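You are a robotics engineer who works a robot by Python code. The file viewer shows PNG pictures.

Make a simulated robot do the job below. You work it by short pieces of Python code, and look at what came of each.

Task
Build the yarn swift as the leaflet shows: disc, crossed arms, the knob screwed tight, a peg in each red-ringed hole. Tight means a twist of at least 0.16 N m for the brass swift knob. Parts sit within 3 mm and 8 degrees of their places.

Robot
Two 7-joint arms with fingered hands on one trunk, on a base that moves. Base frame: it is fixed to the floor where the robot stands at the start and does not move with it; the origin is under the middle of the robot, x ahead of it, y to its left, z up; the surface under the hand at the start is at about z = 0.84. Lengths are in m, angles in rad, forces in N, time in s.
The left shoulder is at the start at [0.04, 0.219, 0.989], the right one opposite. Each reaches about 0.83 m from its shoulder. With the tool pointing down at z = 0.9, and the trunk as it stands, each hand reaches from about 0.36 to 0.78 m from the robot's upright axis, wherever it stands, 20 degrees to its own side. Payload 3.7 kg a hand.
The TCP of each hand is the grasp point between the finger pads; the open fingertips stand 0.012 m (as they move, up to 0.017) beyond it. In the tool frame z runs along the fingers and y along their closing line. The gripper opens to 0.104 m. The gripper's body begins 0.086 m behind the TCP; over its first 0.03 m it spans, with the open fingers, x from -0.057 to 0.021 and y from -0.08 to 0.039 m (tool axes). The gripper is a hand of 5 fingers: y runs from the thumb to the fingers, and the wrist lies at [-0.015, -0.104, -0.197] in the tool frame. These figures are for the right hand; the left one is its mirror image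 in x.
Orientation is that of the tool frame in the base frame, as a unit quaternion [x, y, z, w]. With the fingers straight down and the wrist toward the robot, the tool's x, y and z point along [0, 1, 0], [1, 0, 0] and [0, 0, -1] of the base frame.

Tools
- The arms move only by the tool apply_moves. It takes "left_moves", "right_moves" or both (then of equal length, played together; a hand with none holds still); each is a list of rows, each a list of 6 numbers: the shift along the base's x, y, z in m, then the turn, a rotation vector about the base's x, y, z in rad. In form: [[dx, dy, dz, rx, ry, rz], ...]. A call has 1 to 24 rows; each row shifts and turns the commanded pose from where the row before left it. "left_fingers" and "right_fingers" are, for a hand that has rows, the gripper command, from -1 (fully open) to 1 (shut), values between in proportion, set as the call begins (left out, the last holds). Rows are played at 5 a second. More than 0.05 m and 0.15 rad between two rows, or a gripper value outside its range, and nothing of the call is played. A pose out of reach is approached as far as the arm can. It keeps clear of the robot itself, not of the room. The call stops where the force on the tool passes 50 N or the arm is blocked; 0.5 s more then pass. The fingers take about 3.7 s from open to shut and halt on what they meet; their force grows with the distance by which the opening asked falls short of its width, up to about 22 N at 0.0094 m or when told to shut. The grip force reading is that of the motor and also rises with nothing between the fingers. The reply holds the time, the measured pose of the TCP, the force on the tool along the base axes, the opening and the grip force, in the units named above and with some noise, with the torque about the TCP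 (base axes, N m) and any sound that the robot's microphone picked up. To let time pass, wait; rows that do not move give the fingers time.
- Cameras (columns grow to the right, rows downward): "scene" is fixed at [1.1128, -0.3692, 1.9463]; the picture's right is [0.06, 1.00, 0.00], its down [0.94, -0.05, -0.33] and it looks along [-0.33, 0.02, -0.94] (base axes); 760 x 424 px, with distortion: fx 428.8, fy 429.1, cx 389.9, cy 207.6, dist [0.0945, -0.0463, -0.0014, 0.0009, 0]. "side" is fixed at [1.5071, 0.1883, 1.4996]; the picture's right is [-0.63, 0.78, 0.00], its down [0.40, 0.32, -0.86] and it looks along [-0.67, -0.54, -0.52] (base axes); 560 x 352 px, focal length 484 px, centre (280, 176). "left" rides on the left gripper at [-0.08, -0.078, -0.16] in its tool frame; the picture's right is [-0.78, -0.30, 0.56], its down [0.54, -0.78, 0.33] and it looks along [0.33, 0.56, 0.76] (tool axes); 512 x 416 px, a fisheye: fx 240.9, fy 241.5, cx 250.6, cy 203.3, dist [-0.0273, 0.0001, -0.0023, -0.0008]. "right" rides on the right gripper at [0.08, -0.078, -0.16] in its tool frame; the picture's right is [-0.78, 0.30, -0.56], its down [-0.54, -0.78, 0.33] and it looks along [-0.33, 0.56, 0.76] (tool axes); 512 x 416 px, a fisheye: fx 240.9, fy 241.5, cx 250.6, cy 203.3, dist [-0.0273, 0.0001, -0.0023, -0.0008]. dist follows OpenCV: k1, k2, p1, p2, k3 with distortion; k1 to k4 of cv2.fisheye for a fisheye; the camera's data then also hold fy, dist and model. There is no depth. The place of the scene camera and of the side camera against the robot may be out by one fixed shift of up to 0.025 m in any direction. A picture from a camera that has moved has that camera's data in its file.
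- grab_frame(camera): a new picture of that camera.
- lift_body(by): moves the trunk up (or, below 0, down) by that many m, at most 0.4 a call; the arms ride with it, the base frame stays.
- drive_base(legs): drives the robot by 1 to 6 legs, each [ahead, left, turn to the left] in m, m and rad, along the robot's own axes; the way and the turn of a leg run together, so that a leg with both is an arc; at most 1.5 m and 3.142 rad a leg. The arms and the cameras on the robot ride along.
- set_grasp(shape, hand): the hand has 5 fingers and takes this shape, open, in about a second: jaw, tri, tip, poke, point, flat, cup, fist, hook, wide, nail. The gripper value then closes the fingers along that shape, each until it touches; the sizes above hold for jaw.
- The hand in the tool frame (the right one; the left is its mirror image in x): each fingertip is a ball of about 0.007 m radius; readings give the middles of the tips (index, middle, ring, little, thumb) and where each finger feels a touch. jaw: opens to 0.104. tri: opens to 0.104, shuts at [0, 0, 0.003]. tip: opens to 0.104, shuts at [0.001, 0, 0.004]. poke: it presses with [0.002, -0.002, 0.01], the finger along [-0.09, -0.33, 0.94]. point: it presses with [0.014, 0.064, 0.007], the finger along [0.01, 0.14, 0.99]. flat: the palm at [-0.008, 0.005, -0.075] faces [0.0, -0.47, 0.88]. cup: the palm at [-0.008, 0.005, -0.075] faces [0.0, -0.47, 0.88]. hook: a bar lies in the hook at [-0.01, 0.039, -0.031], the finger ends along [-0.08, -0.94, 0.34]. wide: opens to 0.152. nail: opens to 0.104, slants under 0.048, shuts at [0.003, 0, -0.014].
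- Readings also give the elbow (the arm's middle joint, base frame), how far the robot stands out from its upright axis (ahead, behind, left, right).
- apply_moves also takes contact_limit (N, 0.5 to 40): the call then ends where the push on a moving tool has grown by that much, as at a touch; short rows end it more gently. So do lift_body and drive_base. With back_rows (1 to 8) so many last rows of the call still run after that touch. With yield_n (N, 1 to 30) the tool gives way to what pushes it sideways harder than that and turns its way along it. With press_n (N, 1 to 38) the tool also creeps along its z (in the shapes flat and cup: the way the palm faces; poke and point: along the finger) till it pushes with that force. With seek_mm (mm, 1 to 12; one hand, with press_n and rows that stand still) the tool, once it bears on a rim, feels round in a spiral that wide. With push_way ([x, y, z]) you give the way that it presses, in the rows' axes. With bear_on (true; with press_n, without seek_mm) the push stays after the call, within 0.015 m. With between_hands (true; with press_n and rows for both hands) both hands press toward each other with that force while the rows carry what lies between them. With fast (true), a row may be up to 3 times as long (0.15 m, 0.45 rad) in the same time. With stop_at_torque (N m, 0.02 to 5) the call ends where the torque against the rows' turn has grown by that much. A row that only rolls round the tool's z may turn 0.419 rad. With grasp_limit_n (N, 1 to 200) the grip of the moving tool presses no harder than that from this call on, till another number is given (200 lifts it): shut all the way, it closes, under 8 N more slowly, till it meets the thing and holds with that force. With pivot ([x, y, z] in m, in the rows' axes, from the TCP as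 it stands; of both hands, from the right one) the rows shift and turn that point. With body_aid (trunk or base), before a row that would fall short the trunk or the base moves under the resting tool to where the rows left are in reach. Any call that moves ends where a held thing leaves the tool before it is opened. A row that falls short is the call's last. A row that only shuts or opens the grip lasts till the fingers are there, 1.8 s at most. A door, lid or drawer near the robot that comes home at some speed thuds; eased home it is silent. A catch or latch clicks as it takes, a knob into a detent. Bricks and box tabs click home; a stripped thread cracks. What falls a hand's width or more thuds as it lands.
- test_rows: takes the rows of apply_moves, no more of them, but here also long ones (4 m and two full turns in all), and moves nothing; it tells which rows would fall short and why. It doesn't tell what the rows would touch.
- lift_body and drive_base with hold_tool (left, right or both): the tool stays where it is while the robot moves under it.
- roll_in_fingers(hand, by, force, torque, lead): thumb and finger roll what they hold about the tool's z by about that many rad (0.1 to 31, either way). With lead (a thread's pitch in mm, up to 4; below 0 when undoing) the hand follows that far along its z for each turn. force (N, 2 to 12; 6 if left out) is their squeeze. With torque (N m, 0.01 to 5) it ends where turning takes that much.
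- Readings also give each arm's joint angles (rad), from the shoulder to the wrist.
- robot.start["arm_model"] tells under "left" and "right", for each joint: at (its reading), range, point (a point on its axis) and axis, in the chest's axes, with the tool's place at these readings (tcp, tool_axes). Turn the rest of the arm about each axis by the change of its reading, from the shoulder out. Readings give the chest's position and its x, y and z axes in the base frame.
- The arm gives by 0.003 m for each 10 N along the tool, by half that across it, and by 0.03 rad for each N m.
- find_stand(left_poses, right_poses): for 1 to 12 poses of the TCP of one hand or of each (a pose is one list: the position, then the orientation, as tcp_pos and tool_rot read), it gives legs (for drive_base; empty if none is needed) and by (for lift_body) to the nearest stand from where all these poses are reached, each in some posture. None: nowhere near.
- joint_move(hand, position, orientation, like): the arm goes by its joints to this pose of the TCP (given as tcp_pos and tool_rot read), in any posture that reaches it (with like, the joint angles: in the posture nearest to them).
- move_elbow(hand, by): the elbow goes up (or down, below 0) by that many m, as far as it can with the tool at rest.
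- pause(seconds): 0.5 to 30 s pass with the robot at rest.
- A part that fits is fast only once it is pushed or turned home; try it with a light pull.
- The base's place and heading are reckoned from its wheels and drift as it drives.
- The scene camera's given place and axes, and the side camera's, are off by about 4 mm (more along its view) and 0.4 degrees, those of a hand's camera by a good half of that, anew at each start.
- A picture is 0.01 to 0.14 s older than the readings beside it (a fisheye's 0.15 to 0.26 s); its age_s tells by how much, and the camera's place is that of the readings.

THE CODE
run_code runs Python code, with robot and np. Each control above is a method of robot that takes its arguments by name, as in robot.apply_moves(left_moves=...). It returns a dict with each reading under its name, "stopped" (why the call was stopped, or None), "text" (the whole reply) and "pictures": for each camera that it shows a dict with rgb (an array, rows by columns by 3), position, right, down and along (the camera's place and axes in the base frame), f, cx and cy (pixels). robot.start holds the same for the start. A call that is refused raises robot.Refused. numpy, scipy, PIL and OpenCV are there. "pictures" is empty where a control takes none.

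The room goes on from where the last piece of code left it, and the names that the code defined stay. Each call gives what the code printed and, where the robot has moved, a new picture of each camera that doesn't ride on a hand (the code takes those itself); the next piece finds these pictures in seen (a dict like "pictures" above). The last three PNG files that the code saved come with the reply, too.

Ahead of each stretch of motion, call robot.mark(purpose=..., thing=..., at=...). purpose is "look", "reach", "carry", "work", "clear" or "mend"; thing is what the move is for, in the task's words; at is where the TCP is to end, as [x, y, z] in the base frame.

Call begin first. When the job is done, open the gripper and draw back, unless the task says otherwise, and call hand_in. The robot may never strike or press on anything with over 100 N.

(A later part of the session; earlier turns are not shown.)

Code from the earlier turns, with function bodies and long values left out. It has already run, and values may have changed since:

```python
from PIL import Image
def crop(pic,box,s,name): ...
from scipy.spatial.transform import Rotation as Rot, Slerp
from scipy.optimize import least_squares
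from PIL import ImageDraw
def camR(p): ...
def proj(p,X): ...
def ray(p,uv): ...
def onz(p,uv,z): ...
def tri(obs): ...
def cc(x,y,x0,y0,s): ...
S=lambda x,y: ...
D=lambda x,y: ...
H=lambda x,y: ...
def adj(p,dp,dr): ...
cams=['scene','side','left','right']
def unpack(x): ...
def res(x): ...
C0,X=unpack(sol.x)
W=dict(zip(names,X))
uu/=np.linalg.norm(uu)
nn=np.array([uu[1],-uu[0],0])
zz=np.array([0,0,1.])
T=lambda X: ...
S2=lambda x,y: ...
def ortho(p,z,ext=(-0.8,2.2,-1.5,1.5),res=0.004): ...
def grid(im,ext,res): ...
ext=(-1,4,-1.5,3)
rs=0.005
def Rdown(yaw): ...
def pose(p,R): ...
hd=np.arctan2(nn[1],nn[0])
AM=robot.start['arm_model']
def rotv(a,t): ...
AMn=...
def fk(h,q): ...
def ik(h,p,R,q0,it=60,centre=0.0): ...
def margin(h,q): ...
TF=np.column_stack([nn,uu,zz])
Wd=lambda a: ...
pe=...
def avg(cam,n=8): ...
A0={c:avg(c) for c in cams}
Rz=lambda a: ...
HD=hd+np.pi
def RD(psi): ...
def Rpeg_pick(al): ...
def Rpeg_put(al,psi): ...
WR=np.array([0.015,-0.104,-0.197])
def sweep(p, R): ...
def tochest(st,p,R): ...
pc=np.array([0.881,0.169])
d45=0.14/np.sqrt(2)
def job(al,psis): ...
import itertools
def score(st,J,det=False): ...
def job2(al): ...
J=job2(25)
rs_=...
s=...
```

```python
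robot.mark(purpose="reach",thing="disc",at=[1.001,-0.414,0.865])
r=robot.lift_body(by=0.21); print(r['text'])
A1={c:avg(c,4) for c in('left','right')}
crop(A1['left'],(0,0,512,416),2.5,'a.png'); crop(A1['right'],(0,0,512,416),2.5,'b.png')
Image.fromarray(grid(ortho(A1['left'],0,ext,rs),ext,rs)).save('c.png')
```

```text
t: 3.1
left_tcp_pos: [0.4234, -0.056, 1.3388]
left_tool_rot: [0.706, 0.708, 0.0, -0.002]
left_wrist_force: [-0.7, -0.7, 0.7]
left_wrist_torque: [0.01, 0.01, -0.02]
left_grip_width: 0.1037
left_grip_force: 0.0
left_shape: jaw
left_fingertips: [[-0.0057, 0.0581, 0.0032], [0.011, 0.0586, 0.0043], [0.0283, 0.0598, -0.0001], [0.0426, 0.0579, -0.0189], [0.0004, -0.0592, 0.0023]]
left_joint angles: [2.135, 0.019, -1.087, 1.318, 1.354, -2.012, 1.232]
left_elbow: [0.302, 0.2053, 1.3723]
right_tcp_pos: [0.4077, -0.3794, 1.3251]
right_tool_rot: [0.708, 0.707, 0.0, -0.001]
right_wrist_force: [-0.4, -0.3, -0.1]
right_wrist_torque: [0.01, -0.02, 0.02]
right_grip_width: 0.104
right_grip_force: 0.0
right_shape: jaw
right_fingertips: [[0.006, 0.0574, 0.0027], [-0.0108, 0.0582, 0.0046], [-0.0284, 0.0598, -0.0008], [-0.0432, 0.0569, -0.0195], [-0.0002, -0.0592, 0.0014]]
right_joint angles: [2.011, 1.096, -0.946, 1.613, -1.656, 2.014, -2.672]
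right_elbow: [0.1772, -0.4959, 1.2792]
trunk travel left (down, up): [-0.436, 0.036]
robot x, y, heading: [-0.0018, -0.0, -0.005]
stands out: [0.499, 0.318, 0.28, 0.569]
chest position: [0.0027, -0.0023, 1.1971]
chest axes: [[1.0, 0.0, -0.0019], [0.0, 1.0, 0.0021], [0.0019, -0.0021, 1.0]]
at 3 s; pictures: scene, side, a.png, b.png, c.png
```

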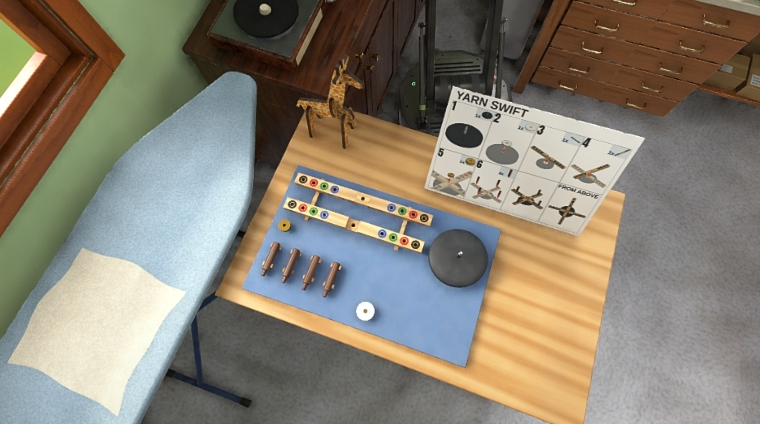

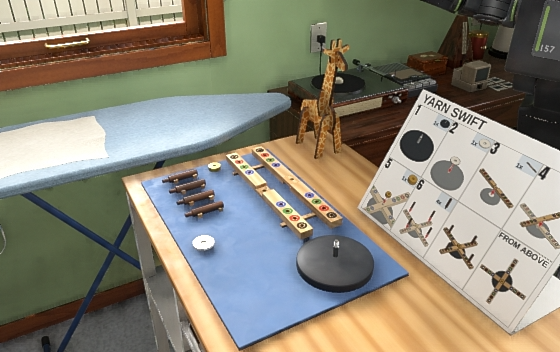

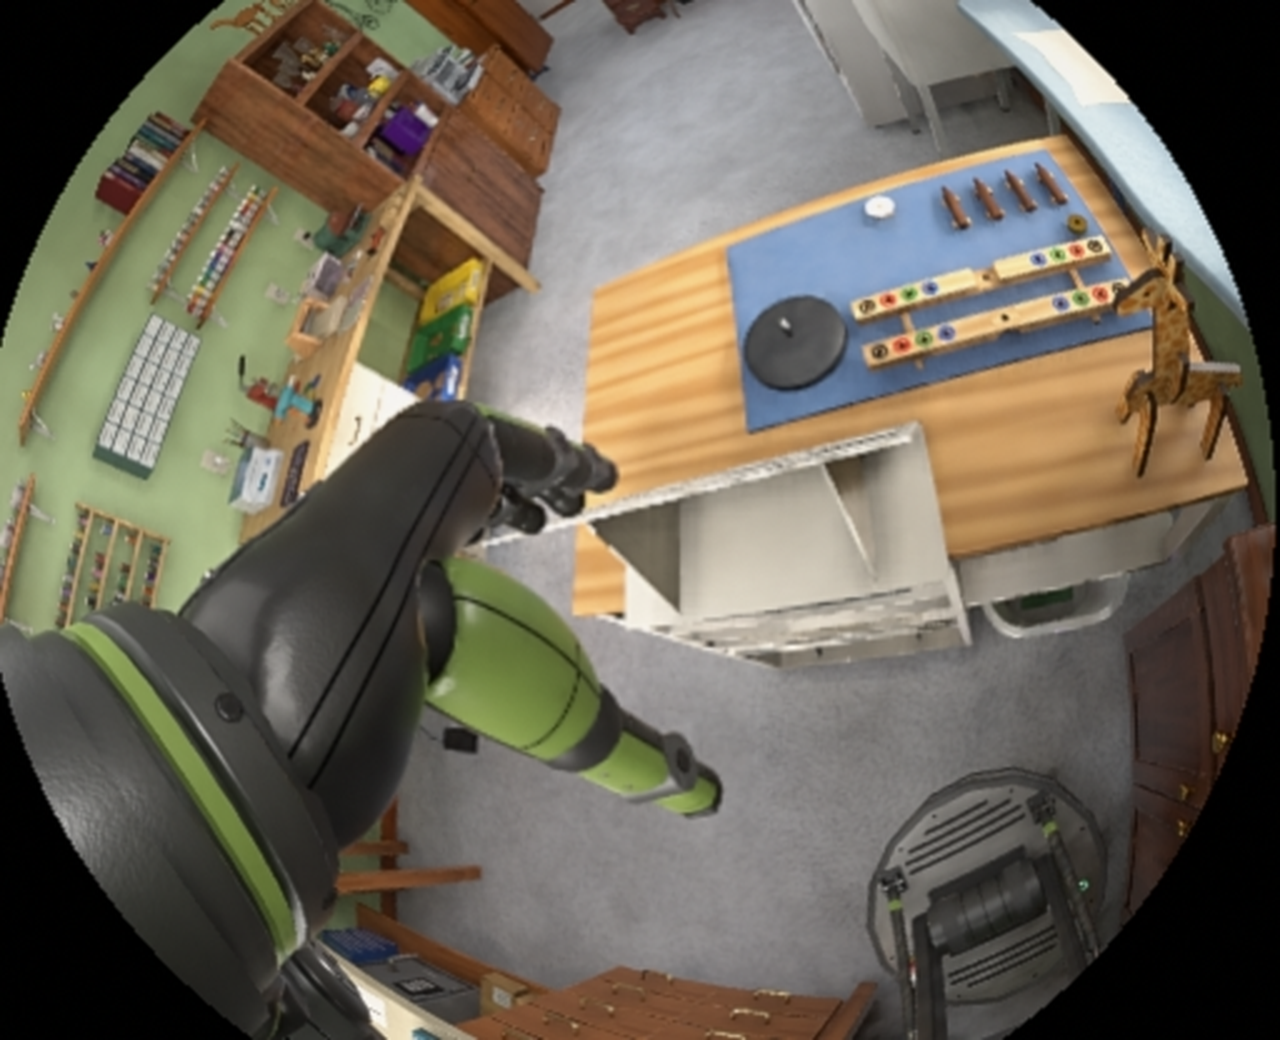

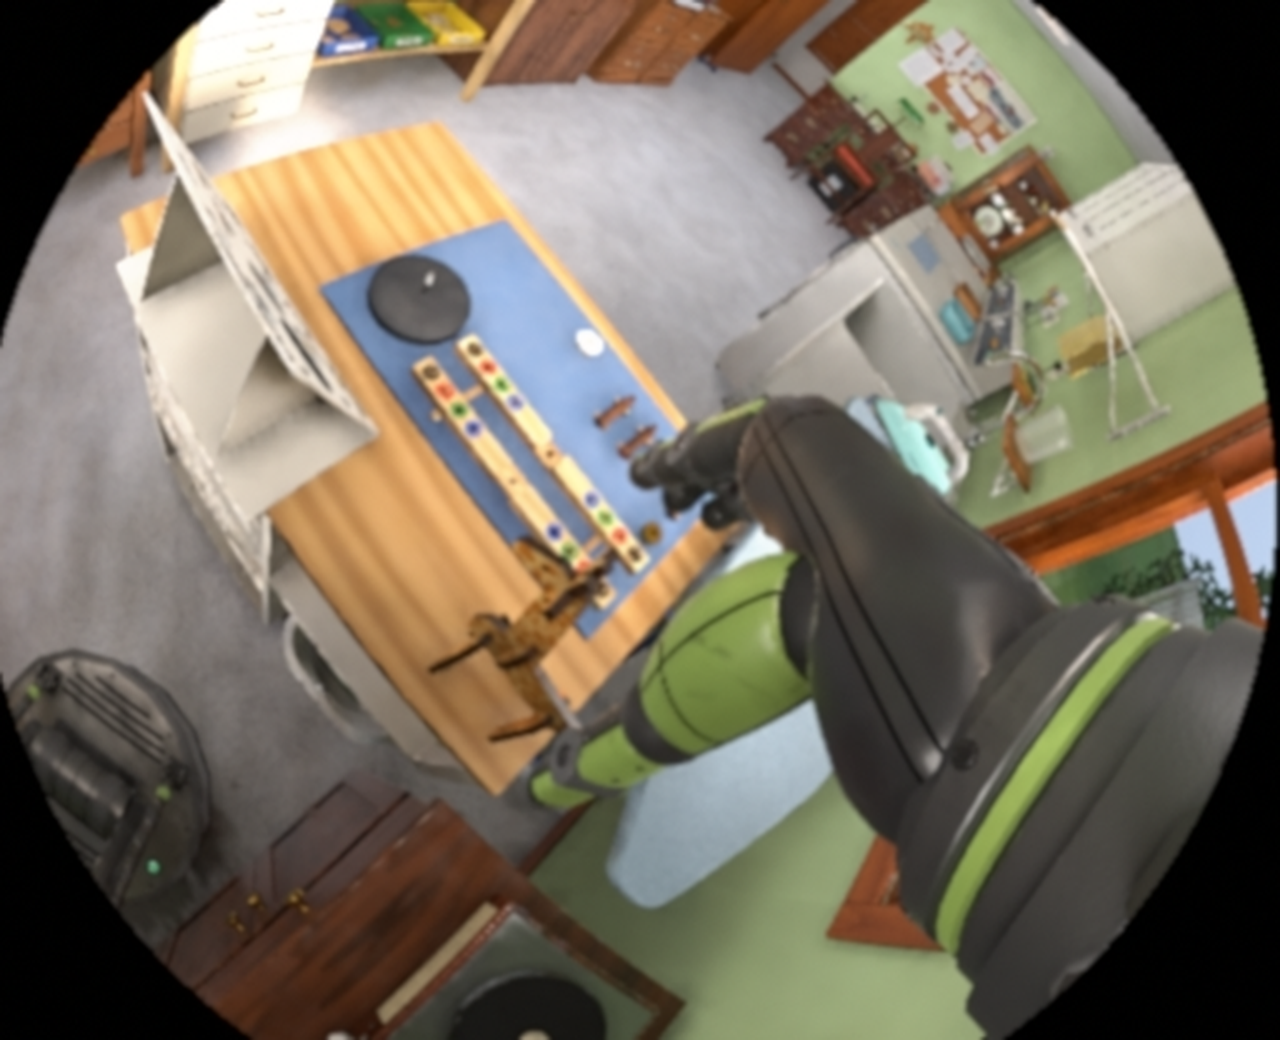

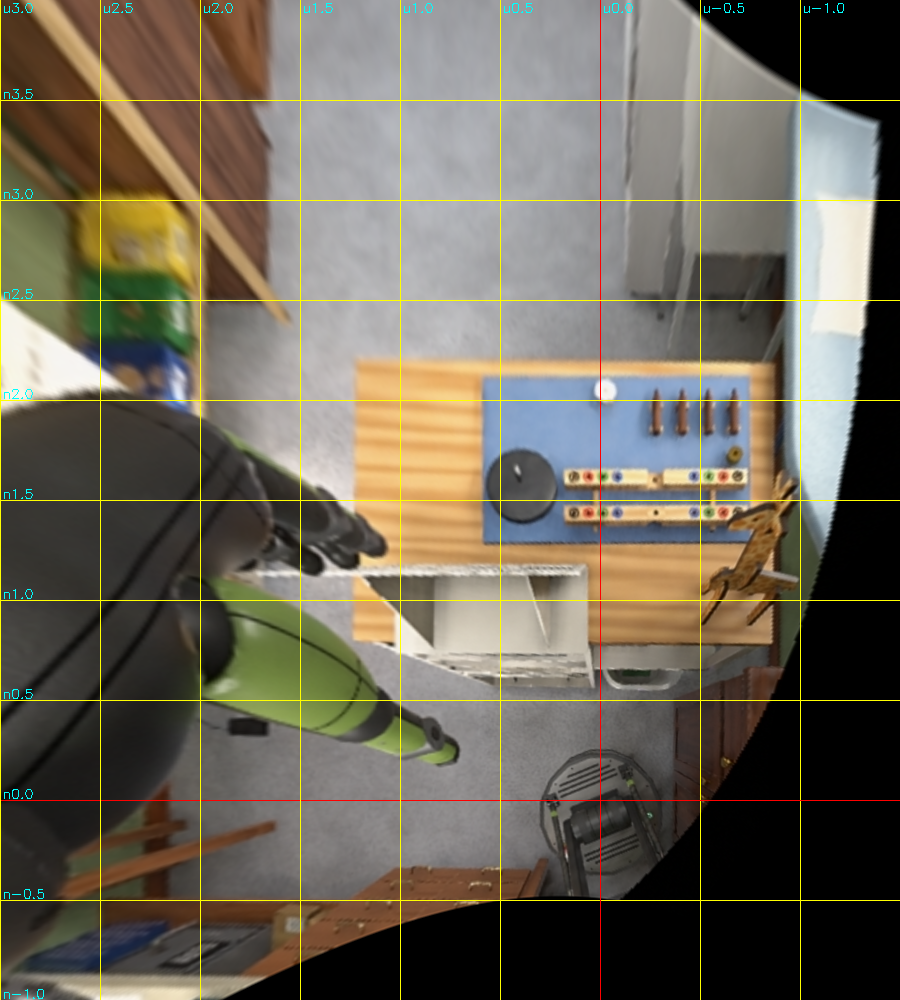

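```python
def leg(a,b):
    # a,b = (n,u,heading in rad against n); constant-twist leg
    th=b[2]-a[2]; d=np.array(b[:2])-np.array(a[:2]); c,s=np.cos(a[2]),np.sin(a[2]); d=np.array([c*d[0]+s*d[1],-s*d[0]+c*d[1]])
    V=np.eye(2) if abs(th)<1e-6 else np.array([[np.sin(th),-(1-np.cos(th))],[1-np.cos(th),np.sin(th)]])/th
    v=np.linalg.solve(V,d); return [float(v[0]),float(v[1]),float(th)]
rad=np.radians
WP=[(0,0,-0.005-hd),(0.15,0.17,0),(0.15,0.56,0),(0.58,0.98,rad(-90)),(1.14,0.98,rad(-90))]
legs=[leg(a,b) for a,b in zip(WP,WP[1:])]; print(legs)
r=robot.drive_base(legs=legs); print(r['text'])
A2={c:avg(c,4) for c in('left','right')}
crop(A2['left'],(0,0,512,416),2.5,'a.png'); crop(A2['right'],(0,0,512,416),2.5,'b.png')
```

```text
[[0.1804219559795663, 0.13952748914656274, -0.37908984998217377], [0.0, 0.39, 0.0], [0.007853981633974485, 0.667588438887831, -1.5707963267948966], [3.429011037612589e-17, 0.5599999999999999, 0.0]]
t: 13.4
left_tcp_pos: [1.2265, 0.1234, 1.339]
left_tool_rot: [0.985, -0.171, 0.0, -0.002]
left_wrist_force: [-0.1, 0.1, 0.0]
left_wrist_torque: [0.02, 0.03, 0.0]
left_grip_width: 0.1037
left_grip_force: 0.1
left_shape: jaw
left_fingertips: [[-0.0057, 0.0581, 0.0032], [0.011, 0.0586, 0.0043], [0.0283, 0.0598, -0.0001], [0.0426, 0.0579, -0.0189], [0.0004, -0.0592, 0.0023]]
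left_joint angles: [2.136, 0.014, -1.087, 1.311, 1.353, -2.011, 1.23]
left_elbow: [1.5107, 0.148, 1.3788]
right_tcp_pos: [0.9262, 0.2472, 1.3257]
right_tool_rot: [0.985, -0.173, -0.001, -0.002]
right_wrist_force: [1.0, 1.1, 0.1]
right_wrist_torque: [0.0, 0.05, 0.01]
right_grip_width: 0.104
right_grip_force: 0.2
right_shape: jaw
right_fingertips: [[0.006, 0.0574, 0.0027], [-0.0108, 0.0582, 0.0046], [-0.0284, 0.0598, -0.0008], [-0.0432, 0.0569, -0.0195], [-0.0002, -0.0592, 0.0014]]
right_joint angles: [2.011, 1.098, -0.946, 1.611, -1.656, 2.012, -2.677]
right_elbow: [0.8932, 0.5017, 1.277]
trunk travel left (down, up): [-0.435, 0.036]
robot x, y, heading: [1.4198, 0.5027, -1.919]
stands out: [0.499, 0.318, 0.284, 0.565]
chest position: [1.4184, 0.5001, 1.1984]
chest axes: [[-0.3388, -0.9409, -0.0019], [0.9409, -0.3388, -0.0011], [0.0004, -0.0022, 1.0]]
cut short: leg 3
at 13 s; pictures: scene, side, a.png, b.png
```

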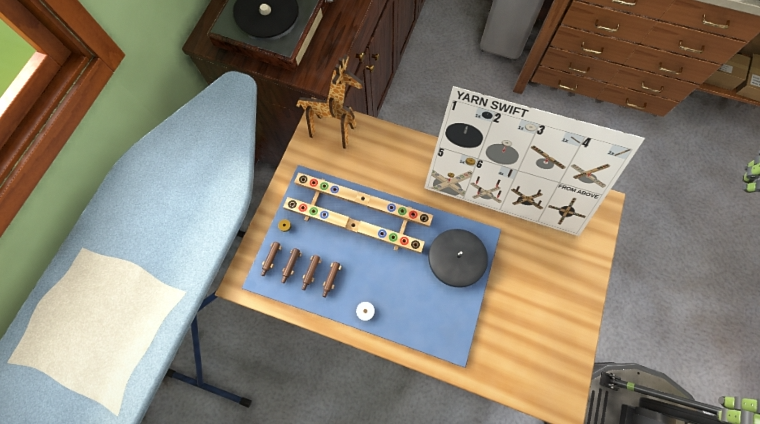

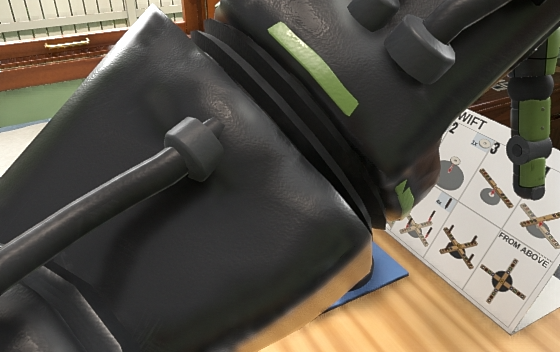

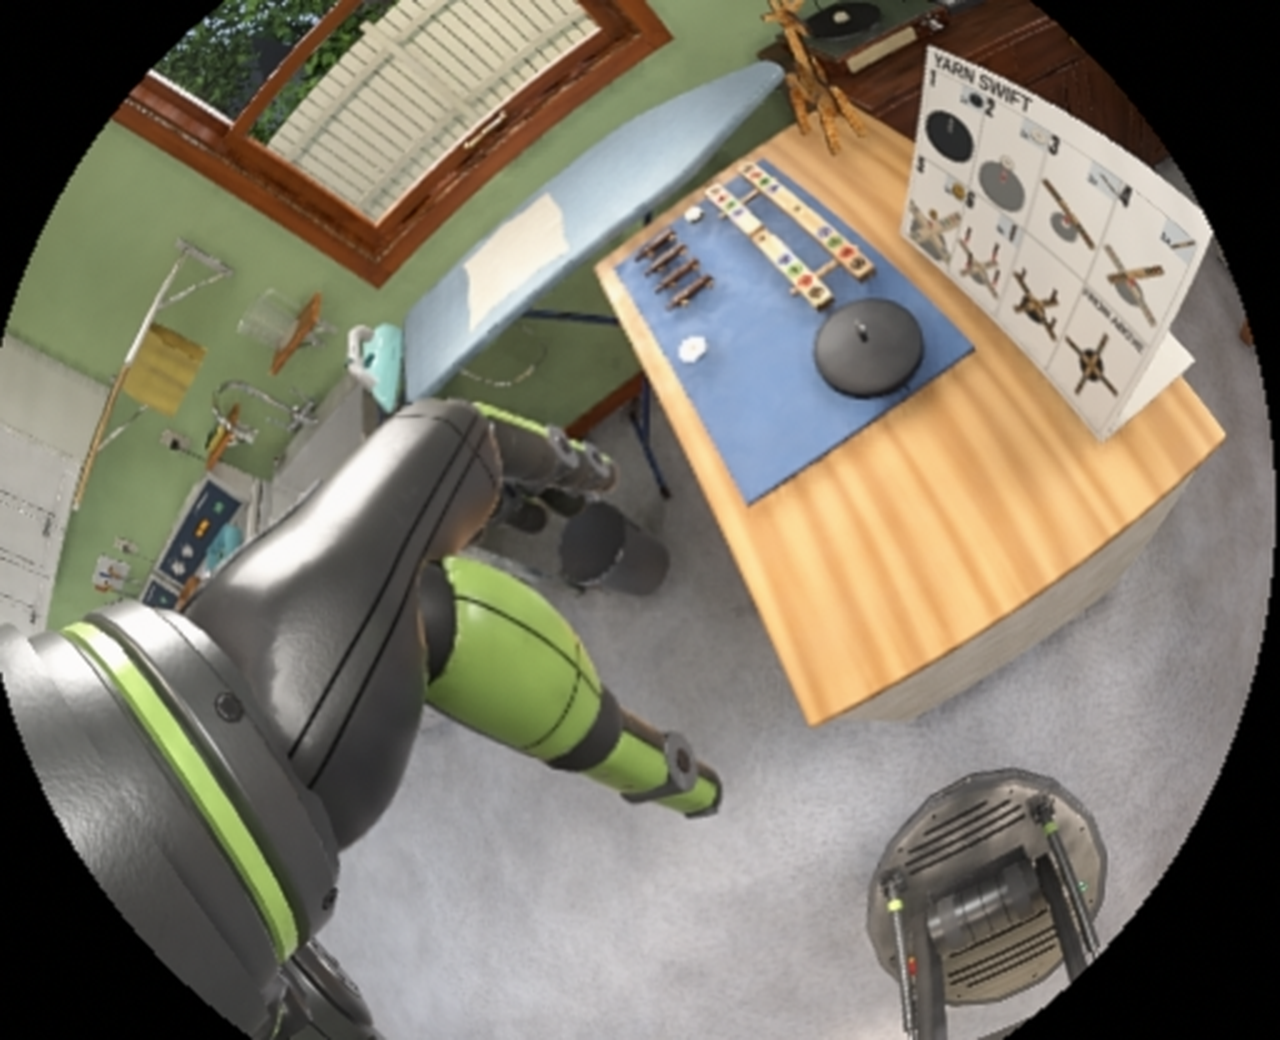

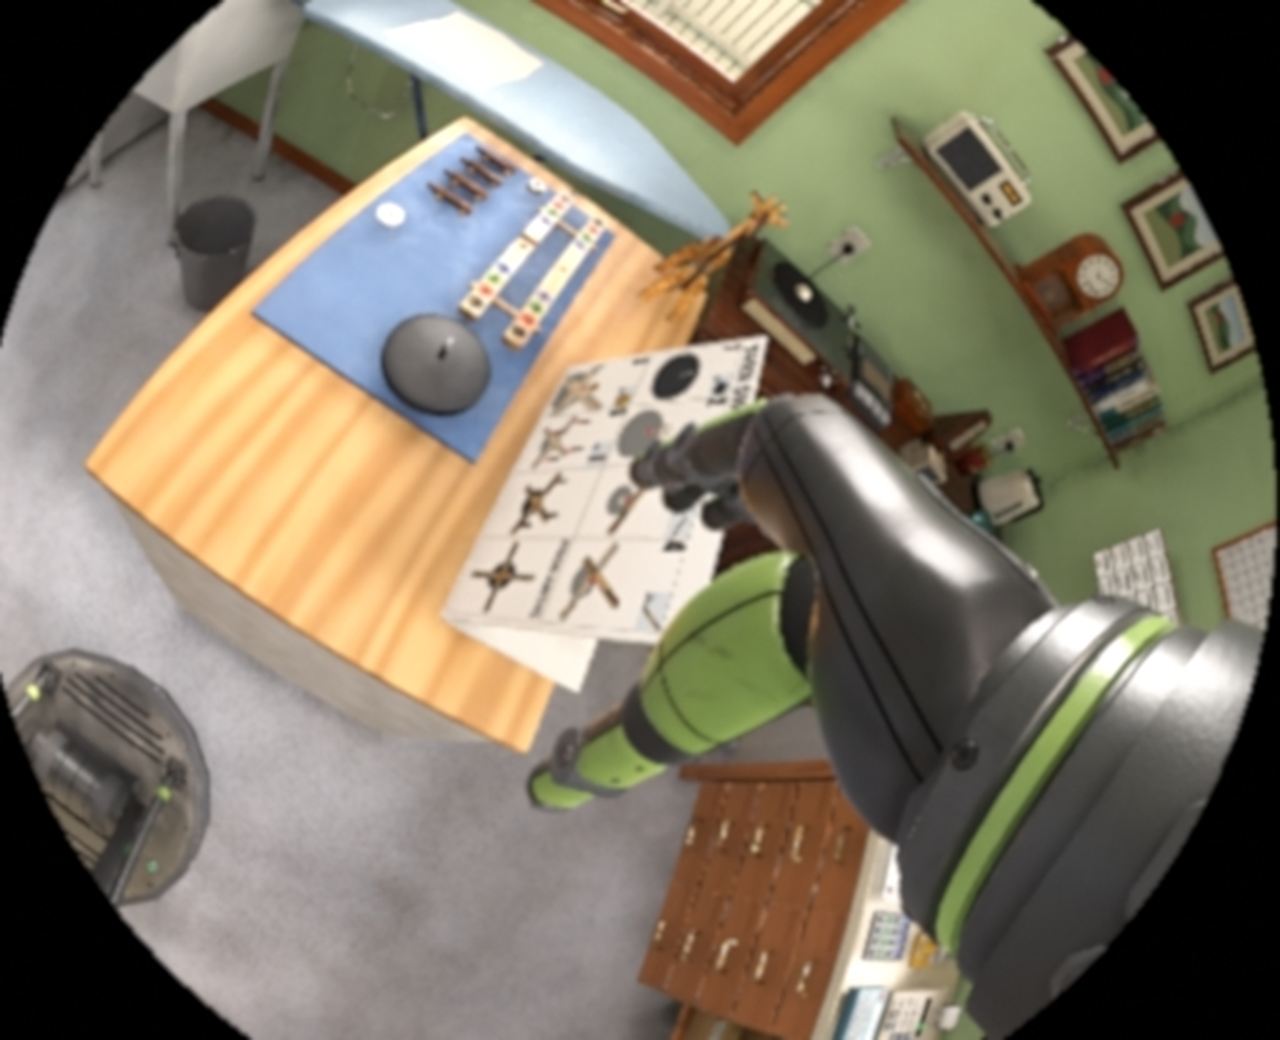

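```python
print(r['stopped'])
obsL={'disc':H(692,349),'knob':H(693,213),'mat1':H(974,349),'mat2':H(750,505),'mat3':H(615,268),'A_r1':H(809,281),'B_r1':H(854,256),'leafBL':H(901,234),'leafBR':H(1102,441)}
obsR={'disc':H(390,213),'mat1':H(474,463),'mat2':H(252,314),'A_r1':H(485,290),'B_r1':H(526,319),'leafBR':H(443,618)}
def odo(x,X): # world -> odometry frame
    c=Wd([0.9,0,0]); return Rz(x[2])@(X-c)+c+np.array([x[0],x[1],0])
def f(x):
    return np.concatenate([proj(A2[c],odo(x,W[k]))[0]-uv for c,o in(('left',obsL),('right',obsR)) for k,uv in o.items()])
s=least_squares(f,np.zeros(3)); print(s.x,np.round(s.fun,1))
def inv_odo(x,X):
    c=Wd([0.9,0,0]); return Rz(-x[2])@(X-c-np.array([x[0],x[1],0]))+c
xo=s.x; b=r['robot x, y, heading']; pw=T(inv_odo(xo,np.array([b[0],b[1],0]))); hw=b[2]-xo[2]-hd; print('true pose',pw,np.degrees(hw))
X,e=tri([(A2['left'],H(592,545)),(A2['right'],H(215,225))]); print('bucket',T(inv_odo(xo,X)),e)
```

```text
None
[ 0.0387 -0.0002  0.0534] [ 0.7 -0.1  0.5  0.2  1.2 -0.5  0.1  0.1 -0.1  0.2 -0.6 -0.1 -2.4 -1.5  0.5 -0.1  0.6  0.3 -0.3 -0.2  0.4  0.  -1.1 -1.1  0.1 -0.2  0.7 -0.1 -0.6  0.7]
true pose [1.1443 0.9721 0.    ] -91.00415177550008
bucket [ 1.691  -0.2768  0.2288] [array([-0.3, -0.6]), array([-0.5,  0.5])]
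at 13 s; pictures: none, as the robot has not moved
```

```python
WP=[(pw[0],pw[1],hw),(1.56,0.55,rad(-180)),(1.50,0.27,rad(-192))]
legs=[leg(a,b) for a,b in zip(WP,WP[1:])]; print(legs)
r=robot.drive_base(legs=legs); print(r['text'])
A3={c:avg(c,4) for c in('left','right')}
crop(A3['left'],(0,0,512,416),2.5,'a.png'); crop(A3['right'],(0,0,512,416),2.5,'b.png')
```

```text
[[-0.0007028089310502107, 0.656471910652861, -1.5532705721226732], [0.030458983512418377, 0.28525892172148726, -0.20943951023931984]]
t: 19.7
left_tcp_pos: [1.1863, -0.0352, 1.3391]
left_tool_rot: [-0.515, 0.857, -0.001, 0.002]
left_wrist_force: [0.5, -0.3, -0.3]
left_wrist_torque: [0.02, -0.04, 0.01]
left_grip_width: 0.1037
left_grip_force: 0.1
left_shape: jaw
left_fingertips: [[-0.0057, 0.0581, 0.0032], [0.011, 0.0586, 0.0043], [0.0283, 0.0598, -0.0001], [0.0426, 0.0579, -0.0189], [0.0004, -0.0592, 0.0023]]
left_joint angles: [2.135, 0.019, -1.087, 1.316, 1.354, -2.012, 1.23]
left_elbow: [1.1707, -0.3223, 1.377]
right_tcp_pos: [1.3546, 0.2437, 1.3264]
right_tool_rot: [-0.514, 0.858, 0.0, 0.002]
right_wrist_force: [-1.0, 0.4, -0.6]
right_wrist_torque: [0.02, 0.0, 0.01]
right_grip_width: 0.104
right_grip_force: 0.1
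right_shape: jaw
right_fingertips: [[0.006, 0.0574, 0.0027], [-0.0108, 0.0582, 0.0046], [-0.0284, 0.0598, -0.0008], [-0.0432, 0.0569, -0.0195], [-0.0002, -0.0592, 0.0014]]
right_joint angles: [2.012, 1.093, -0.946, 1.613, -1.656, 2.014, -2.672]
right_elbow: [1.6119, 0.2359, 1.2795]
trunk travel left (down, up): [-0.435, 0.036]
robot x, y, heading: [1.5402, -0.2778, 2.652]
stands out: [0.5, 0.318, 0.282, 0.566]
chest position: [1.5341, -0.2802, 1.1984]
chest axes: [[-0.8816, 0.4719, -0.0022], [-0.4719, -0.8816, 0.0007], [-0.0016, 0.0017, 1.0]]
cut short: leg 1
at 20 s; pictures: scene, side, a.png, b.png
```

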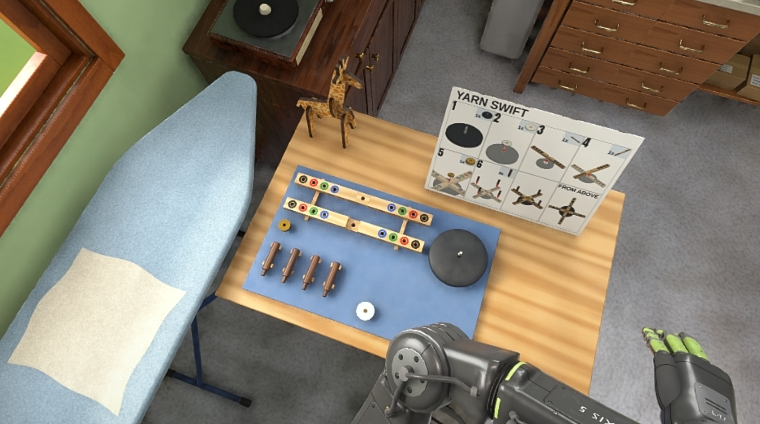

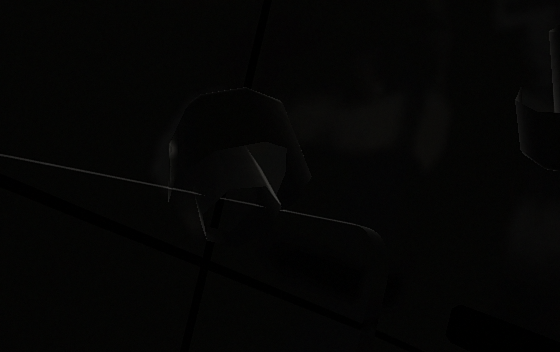

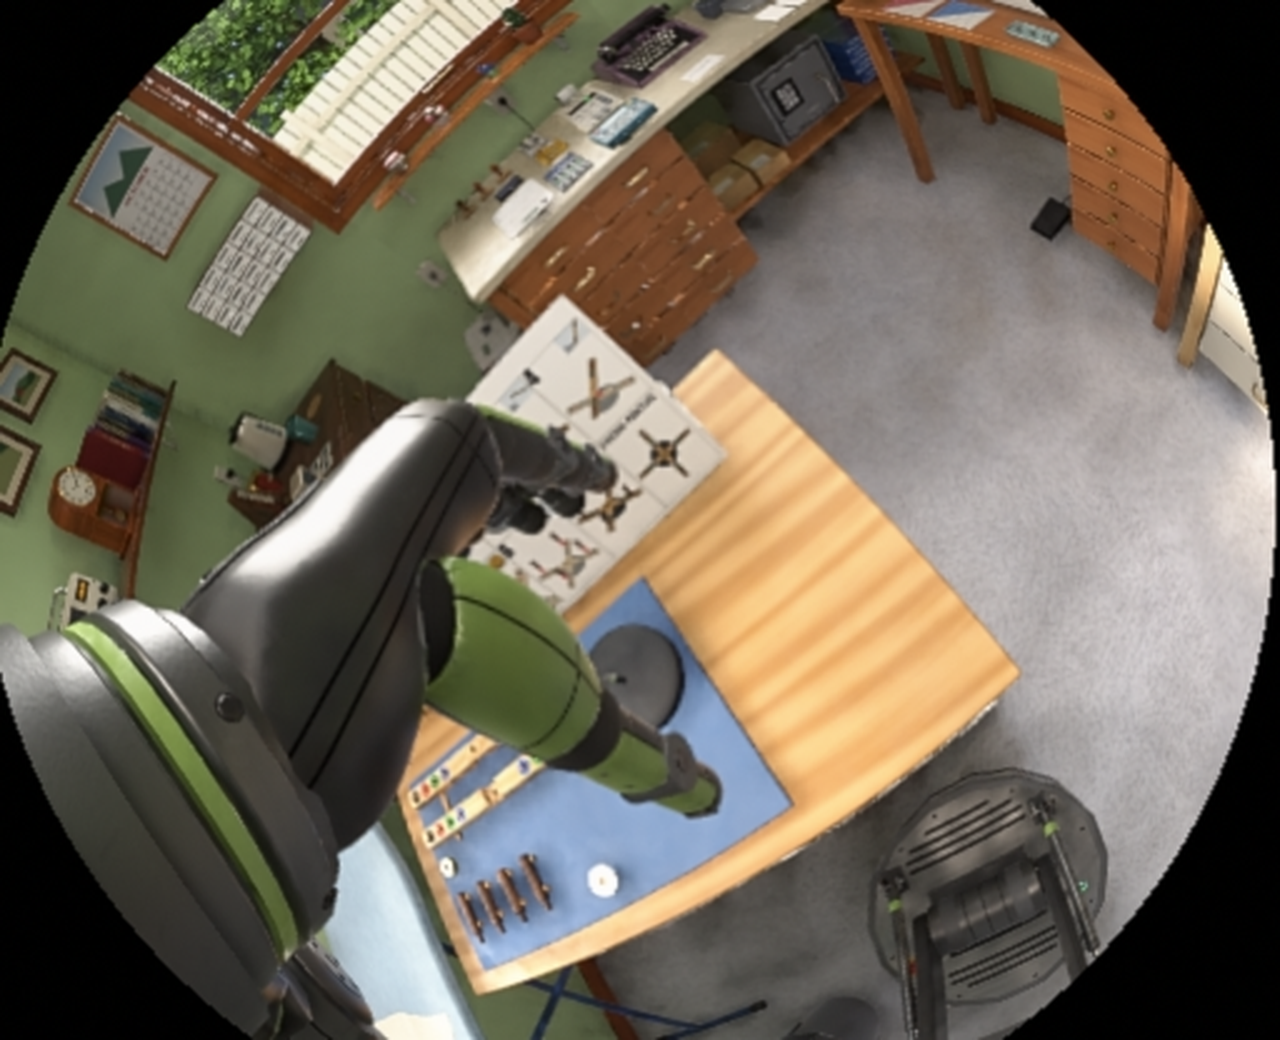

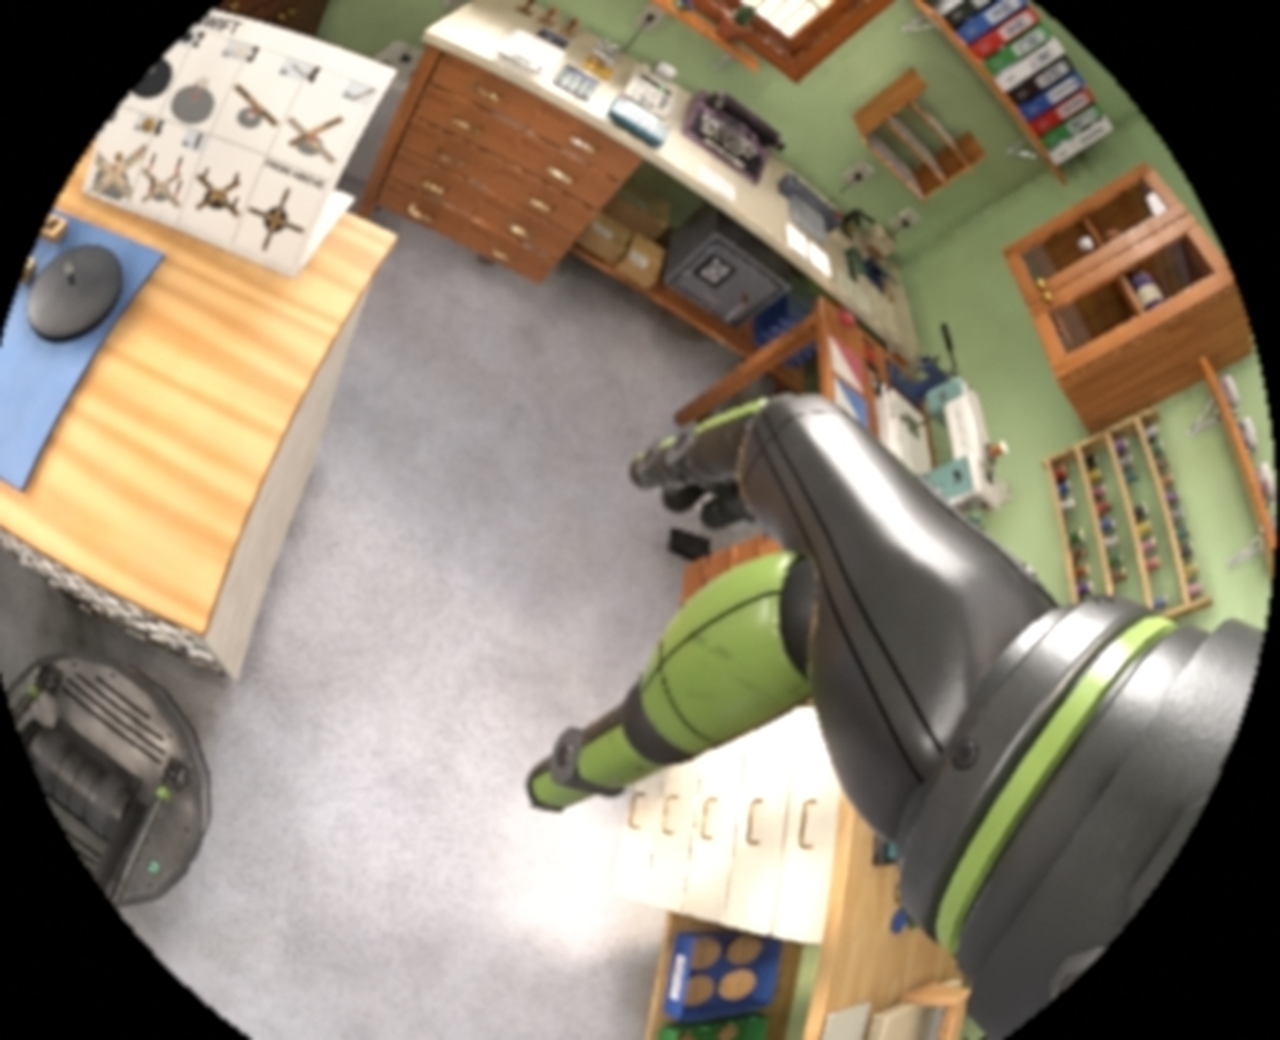

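```python
obsL={'disc':H(603,880),'knob':H(448,867),'mat1':H(643,577),'mat2':H(793,804),'mat3':H(485,969),'leafBR':H(727,454),'A_c':H(492,794),'A_b1':H(524,766)}
obsR={'mat1':H(164,255),'mat2':H(22,490),'leafBL':H(81,187),'leafBR':H(294,277)}
def f(x):
    return np.concatenate([proj(A3[c],odo(x,W[k]))[0]-uv for c,o in(('left',obsL),('right',obsR)) for k,uv in o.items()])
s=least_squares(f,xo,loss='soft_l1'); print(s.x,np.round(s.fun,1)); xo=s.x
b=r['robot x, y, heading']; pw=T(inv_odo(xo,np.array([b[0],b[1],0]))); hw=b[2]-xo[2]-hd; print('true pose',pw,np.degrees(hw))
# table frame (n,u,z) -> robot's reckoned base frame
OR=Rz(xo[2])@TF; Ot=odo(xo,np.zeros(3))
def t2o(p): return OR@np.array(p,float)+Ot
def o2t(p): return OR.T@(np.array(p,float)-Ot)
def tcam(p,cam):
    q=dict(p)
    if cam in('left','right'):
        q['position']=o2t(p['position']); M=camR(p)@OR
    else:
        q['position']=CT[cam]['position']; M=camR(CT[cam])
    q['right'],q['down'],q['along']=M; return q
CT={}
for c in('scene','side'):
    q=dict(C0[c]); q['position']=TF.T@q['position']; q['right'],q['down'],q['along']=camR(C0[c])@TF; CT[c]=q
WT={k:T(v) for k,v in W.items()}
last=r
def cur(h='left',r=None):
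    r=r or last
    return o2t(r[h+'_tcp_pos']),OR.T@Rot.from_quat(r[h+'_tool_rot']).as_matrix()
print(cur(),cur('right'))
g=robot.grab_frame(camera='left'); print(g.keys()); print(g['text']); print({k:v for k,v in g['pictures']['left'].items() if k!='rgb'})
ps=np.array([robot.grab_frame(camera='left')['pictures']['left']['position'] for _ in range(8)]); print(ps)
print(r['left_tcp_pos'],r['left_tool_rot'])
```

```text
[ 0.0471 -0.0373  0.0994] [ 0.   0.7 -0.6  0.5  0.3 -0.   0.3  0.2 -0.3  1.   1.3 -0.3  1.  -0.4  0.1  0.4  0.2 -1.7 -1.2 -1.5  0.4 -0.1  0.6 -0.6]
true pose [1.5051 0.2778 0.    ] 168.2593423038048
(array([1.0973, 0.4112, 1.3391]), array([[-0.2025, -0.9793,  0.0042],
       [-0.9793,  0.2025,  0.0016],
       [-0.0024, -0.0038, -1.    ]])) (array([1.1805, 0.7262, 1.3264]), array([[-0.2052, -0.9787,  0.0027],
       [-0.9787,  0.2052,  0.0029],
       [-0.0034, -0.0021, -1.    ]]))
dict_keys(['stopped', 'text', 'taken', 'pictures'])
taken
{'position': array([ 1.2927, -0.0013,  1.498 ]), 'right': array([ 0.6284,  0.5437, -0.5563]), 'down': array([ 0.4334, -0.8386, -0.33  ]), 'along': array([-0.646 , -0.0337, -0.7626]), 'f': 240.9, 'cx': 250.6, 'cy': 203.3, 'fy': 241.5, 'dist': array([-0.0273,  0.0001, -0.0023, -0.0008]), 'model': 'fisheye', 'age_s': 0.171}
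[[ 1.2927 -0.0013  1.498 ]
 [ 1.2927 -0.0013  1.498 ]
 [ 1.2927 -0.0013  1.498 ]
 [ 1.2927 -0.0013  1.498 ]
 [ 1.2927 -0.0013  1.498 ]
 [ 1.2927 -0.0013  1.498 ]
 [ 1.2927 -0.0013  1.498 ]
 [ 1.2927 -0.0013  1.498 ]]
[1.1863, -0.0352, 1.3391] [-0.515, 0.857, -0.001, 0.002]
at 20 s; pictures: none, as the robot has not moved
```

```python
def RT(psi):  # fingers down, y ahead (-n) turned psi deg to the left; table frame
    return Rdown(np.pi+np.radians(psi))
def mkrows(p0,R0,wps,vmax=0.04,wmax=0.12,n=None,blend=0.04,ease=True):
    # wps: list of (pos,R); polyline with rounded corners, eased speed
    Ps=[np.array(p0,float)]+[np.array(w[0],float) for w in wps]; Rs=[R0]+[w[1] for w in wps]
    cost=[max(np.linalg.norm(b-a)/vmax,Rot.from_matrix(Rb@Ra.T).magnitude()/wmax,1e-6) for a,b,Ra,Rb in zip(Ps,Ps[1:],Rs,Rs[1:])]
    s=np.r_[0,np.cumsum(cost)]; sl=Slerp(s,Rot.from_matrix(np.array(Rs))); Ps=np.array(Ps)
    def at(t):
        h=min(blend/vmax,t,s[-1]-t); ts=np.clip(t+np.linspace(-h,h,21),0,s[-1])
        return np.array([np.interp(ts,s,Ps[:,i]).mean() for i in range(3)]),sl(ts).mean().as_matrix()
    if n is None: n=int(np.ceil(s[-1]+(2 if ease else 0)))
    w=np.ones(n)
    if ease and n>=5: w[:2]=[0.35,0.7]; w[-2:]=[0.65,0.3]
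    elif ease and n>=3: w[0]=0.6; w[-1]=0.5
    ts=np.cumsum(w)/w.sum()*s[-1]; rows=[]; pp,RR=Ps[0],R0; poses=[]
    for t in ts:
        p,R=at(min(t,s[-1])); rows.append([float(v) for v in np.r_[OR@(p-pp),OR@Rot.from_matrix(R@RR.T).as_rotvec()]]); pp,RR=p,R; poses.append((p,R))
    mkrows.poses=poses
    return rows
def show(r=None,h='left'):
    r=r or last; p,R=cur(h,r)
    print('t',r['t'],'stop',r['stopped'],'| pos',p,'z',R[:,2],'y',R[:,1]); 
    print('  F',OR.T@np.array(r[h+'_wrist_force']),'M',OR.T@np.array(r[h+'_wrist_torque']),'w',r[h+'_grip_width'],'gf',r[h+'_grip_force'],r[h+'_shape'],'q',r[h+'_joint angles'],'elbow',o2t(r[h+'_elbow']))
    print('  tips',r[h+'_fingertips'])
    std=('t:','left_tcp','left_tool','left_wrist_force:','left_wrist_torque:','left_grip_w','left_grip_f','left_shape','left_fingertips','left_joint','left_elbow','right_','trunk travel','stands out','chest axes')
    print('  ',' | '.join(l for l in r['text'].split('\n') if not l.startswith(std)))
def play(rows,**kw):
    global last
    last=robot.apply_moves(left_moves=rows,**kw); show(); return last
def go(wps,vmax=0.04,wmax=0.12,n=None,blend=0.04,ease=True,test=False,**kw):
    rows=mkrows(*cur(),wps,vmax,wmax,n,blend,ease)
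    if test: print(len(rows),robot.test_rows(left_moves=rows)['text']); return rows
    return play(rows,**kw)
LOG={}
def look(name,cs=('left','side','scene'),n=4):
    d={c:tcam(avg(c,n),c) for c in cs}; d['pose']=cur(); d['r']={k:v for k,v in last.items() if k!='pictures'}; LOG[name]=d; return d
def zoom(p,X,half,s,name,marks=()):
    c=np.round(proj(p,X)[0]).astype(int) if len(X)==3 else np.array(X)
    hx,hy=(half,half) if np.isscalar(half) else half
    x0,y0=c[0]-hx,c[1]-hy
    im=Image.fromarray(p['rgb']).crop((x0,y0,x0+2*hx,y0+2*hy)).resize((int(2*hx*s),int(2*hy*s)),Image.BICUBIC); d=ImageDraw.Draw(im)
    for m in marks:
        uv=(proj(p,m)+0.5-[x0,y0])*s
        if len(uv)==1: x,y=uv[0]; d.line([x-5,y,x+5,y],fill=(255,0,255)); d.line([x,y-5,x,y+5],fill=(255,0,255))
        else: d.line([tuple(v) for v in uv],fill=(0,255,255))
    if name: im.save(name); print(name,'origin',x0,y0,'scale',s)
    return im
def circ(c,r,ax=(0,0,1),n=49):
    ax=np.array(ax,float); ax/=np.linalg.norm(ax); a=np.cross(ax,[1,0,0] if abs(ax[0])<0.9 else [0,1,0]); a/=np.linalg.norm(a); b=np.cross(ax,a)
    t=np.linspace(0,2*np.pi,n); return np.array(c)+r*(np.outer(np.cos(t),a)+np.outer(np.sin(t),b))
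fing=lambda w:float(1-2*w/0.104)
pl,Rl=cur(); pr,Rr=cur('right')
rowsL=mkrows(pl,Rl,[([1.083,0.03,1.04],RT(-12)),([1.083,-0.008,0.96],RT(-12))],vmax=0.042)
rowsR=mkrows(pr,Rr,[([1.2,0.76,0.86],Rr)],n=len(rowsL))
print(len(rowsL),robot.test_rows(left_moves=rowsL,right_moves=rowsR)['text'])
```

```text
16 every row is in reach
left fingertips at the last pose, as now bent (base frame): [[1.009, -0.402, 0.958], [1.0, -0.416, 0.957], [0.991, -0.431, 0.961], [0.987, -0.445, 0.98], [1.109, -0.463, 0.959]]
right fingertips at the last pose, as now bent (base frame): [[1.329, 0.292, 0.857], [1.337, 0.307, 0.856], [1.345, 0.322, 0.86], [1.353, 0.334, 0.879], [1.435, 0.242, 0.858]]
at 20 s; pictures: scene, side
```

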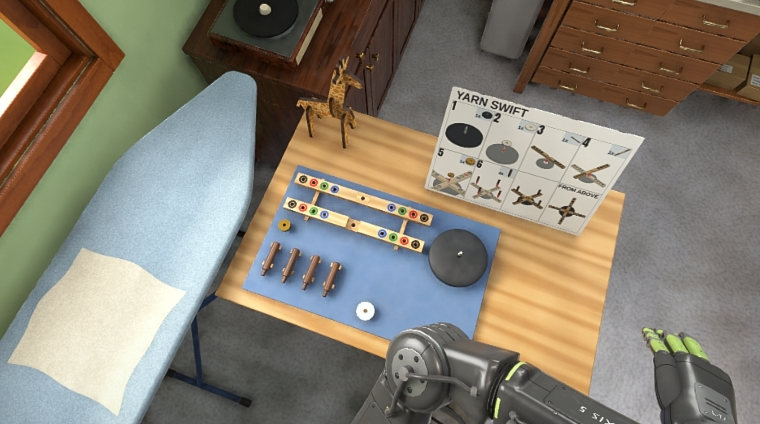

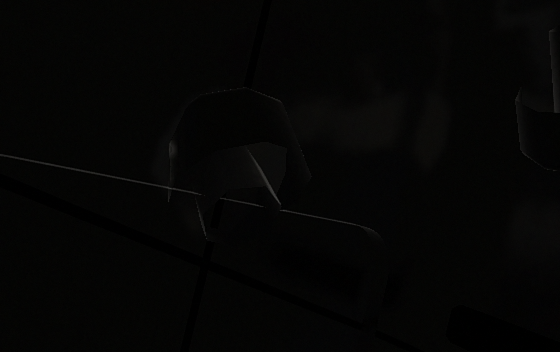

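```python
def mark(purpose,thing,at): robot.mark(purpose=purpose,thing=thing,at=[float(v) for v in t2o(at)])
mark('reach','disc',[1.083,-0.008,0.868])
last=robot.set_grasp(shape='tri',hand='left'); show()
last=robot.apply_moves(left_moves=rowsL,right_moves=rowsR,left_fingers=fing(0.066)); show(); print(cur('right'),last['right_joint angles'])
d=look('disc_hi')
crop(d['left'],(0,0,512,416),2.5,'a.png')
```

```text
t 20.6 stop None | pos [1.0989 0.4135 1.3387] z [ 0.0043 -0.0012 -1.    ] y [-0.9793  0.2025 -0.0045]
  F [-0.2598 -0.1802  0.6   ] M [-0.0056  0.0192  0.    ] w 0.1021 gf 0.0 tri q [2.135, 0.019, -1.087, 1.316, 1.354, -2.012, 1.23] elbow [1.1603 0.1316 1.3779]
  tips [[-0.0079, 0.0584, 0.003], [0.0092, 0.0594, 0.0037], [0.0248, -0.008, -0.052], [0.0363, -0.0085, -0.0563], [0.0004, -0.0592, 0.0023]]
   robot x, y, heading: [1.5402, -0.2778, 2.652] | chest position: [1.536, -0.2795, 1.1978]
t 24.9 stop None | pos [ 1.0857 -0.0078  0.9619] z [ 0.0001 -0.0028 -1.    ] y [-0.9772  0.2122 -0.0007]
  F [-0.6039 -0.0725  0.2   ] M [-0.026 -0.018 -0.01 ] w 0.0661 gf 0.0 tri q [1.529, 1.754, -1.705, 2.395, 0.99, -0.956, 0.813] elbow [ 1.39   -0.2493  1.1973]
  tips [[-0.0087, 0.0397, 0.0038], [0.0085, 0.0404, 0.0039], [0.0258, -0.0071, -0.0545], [0.0361, -0.0073, -0.0623], [-0.0006, -0.0405, 0.0029]]
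   left joints allow a turn about the tool's z of: [3.84, -1.92] | right joints allow a turn about the tool's z of: [5.76, -0.175] | robot x, y, heading: [1.5402, -0.2778, 2.652] | chest position: [1.5358, -0.2819, 1.1969]
(array([1.2001, 0.7588, 0.8595]), array([[-0.2052, -0.9787,  0.0001],
       [-0.9787,  0.2052, -0.0028],
       [ 0.0027, -0.0007, -1.    ]])) [1.093, 1.587, -1.606, 2.032, -2.346, 0.597, -2.271]
at 25 s; pictures: scene, side, a.png
```

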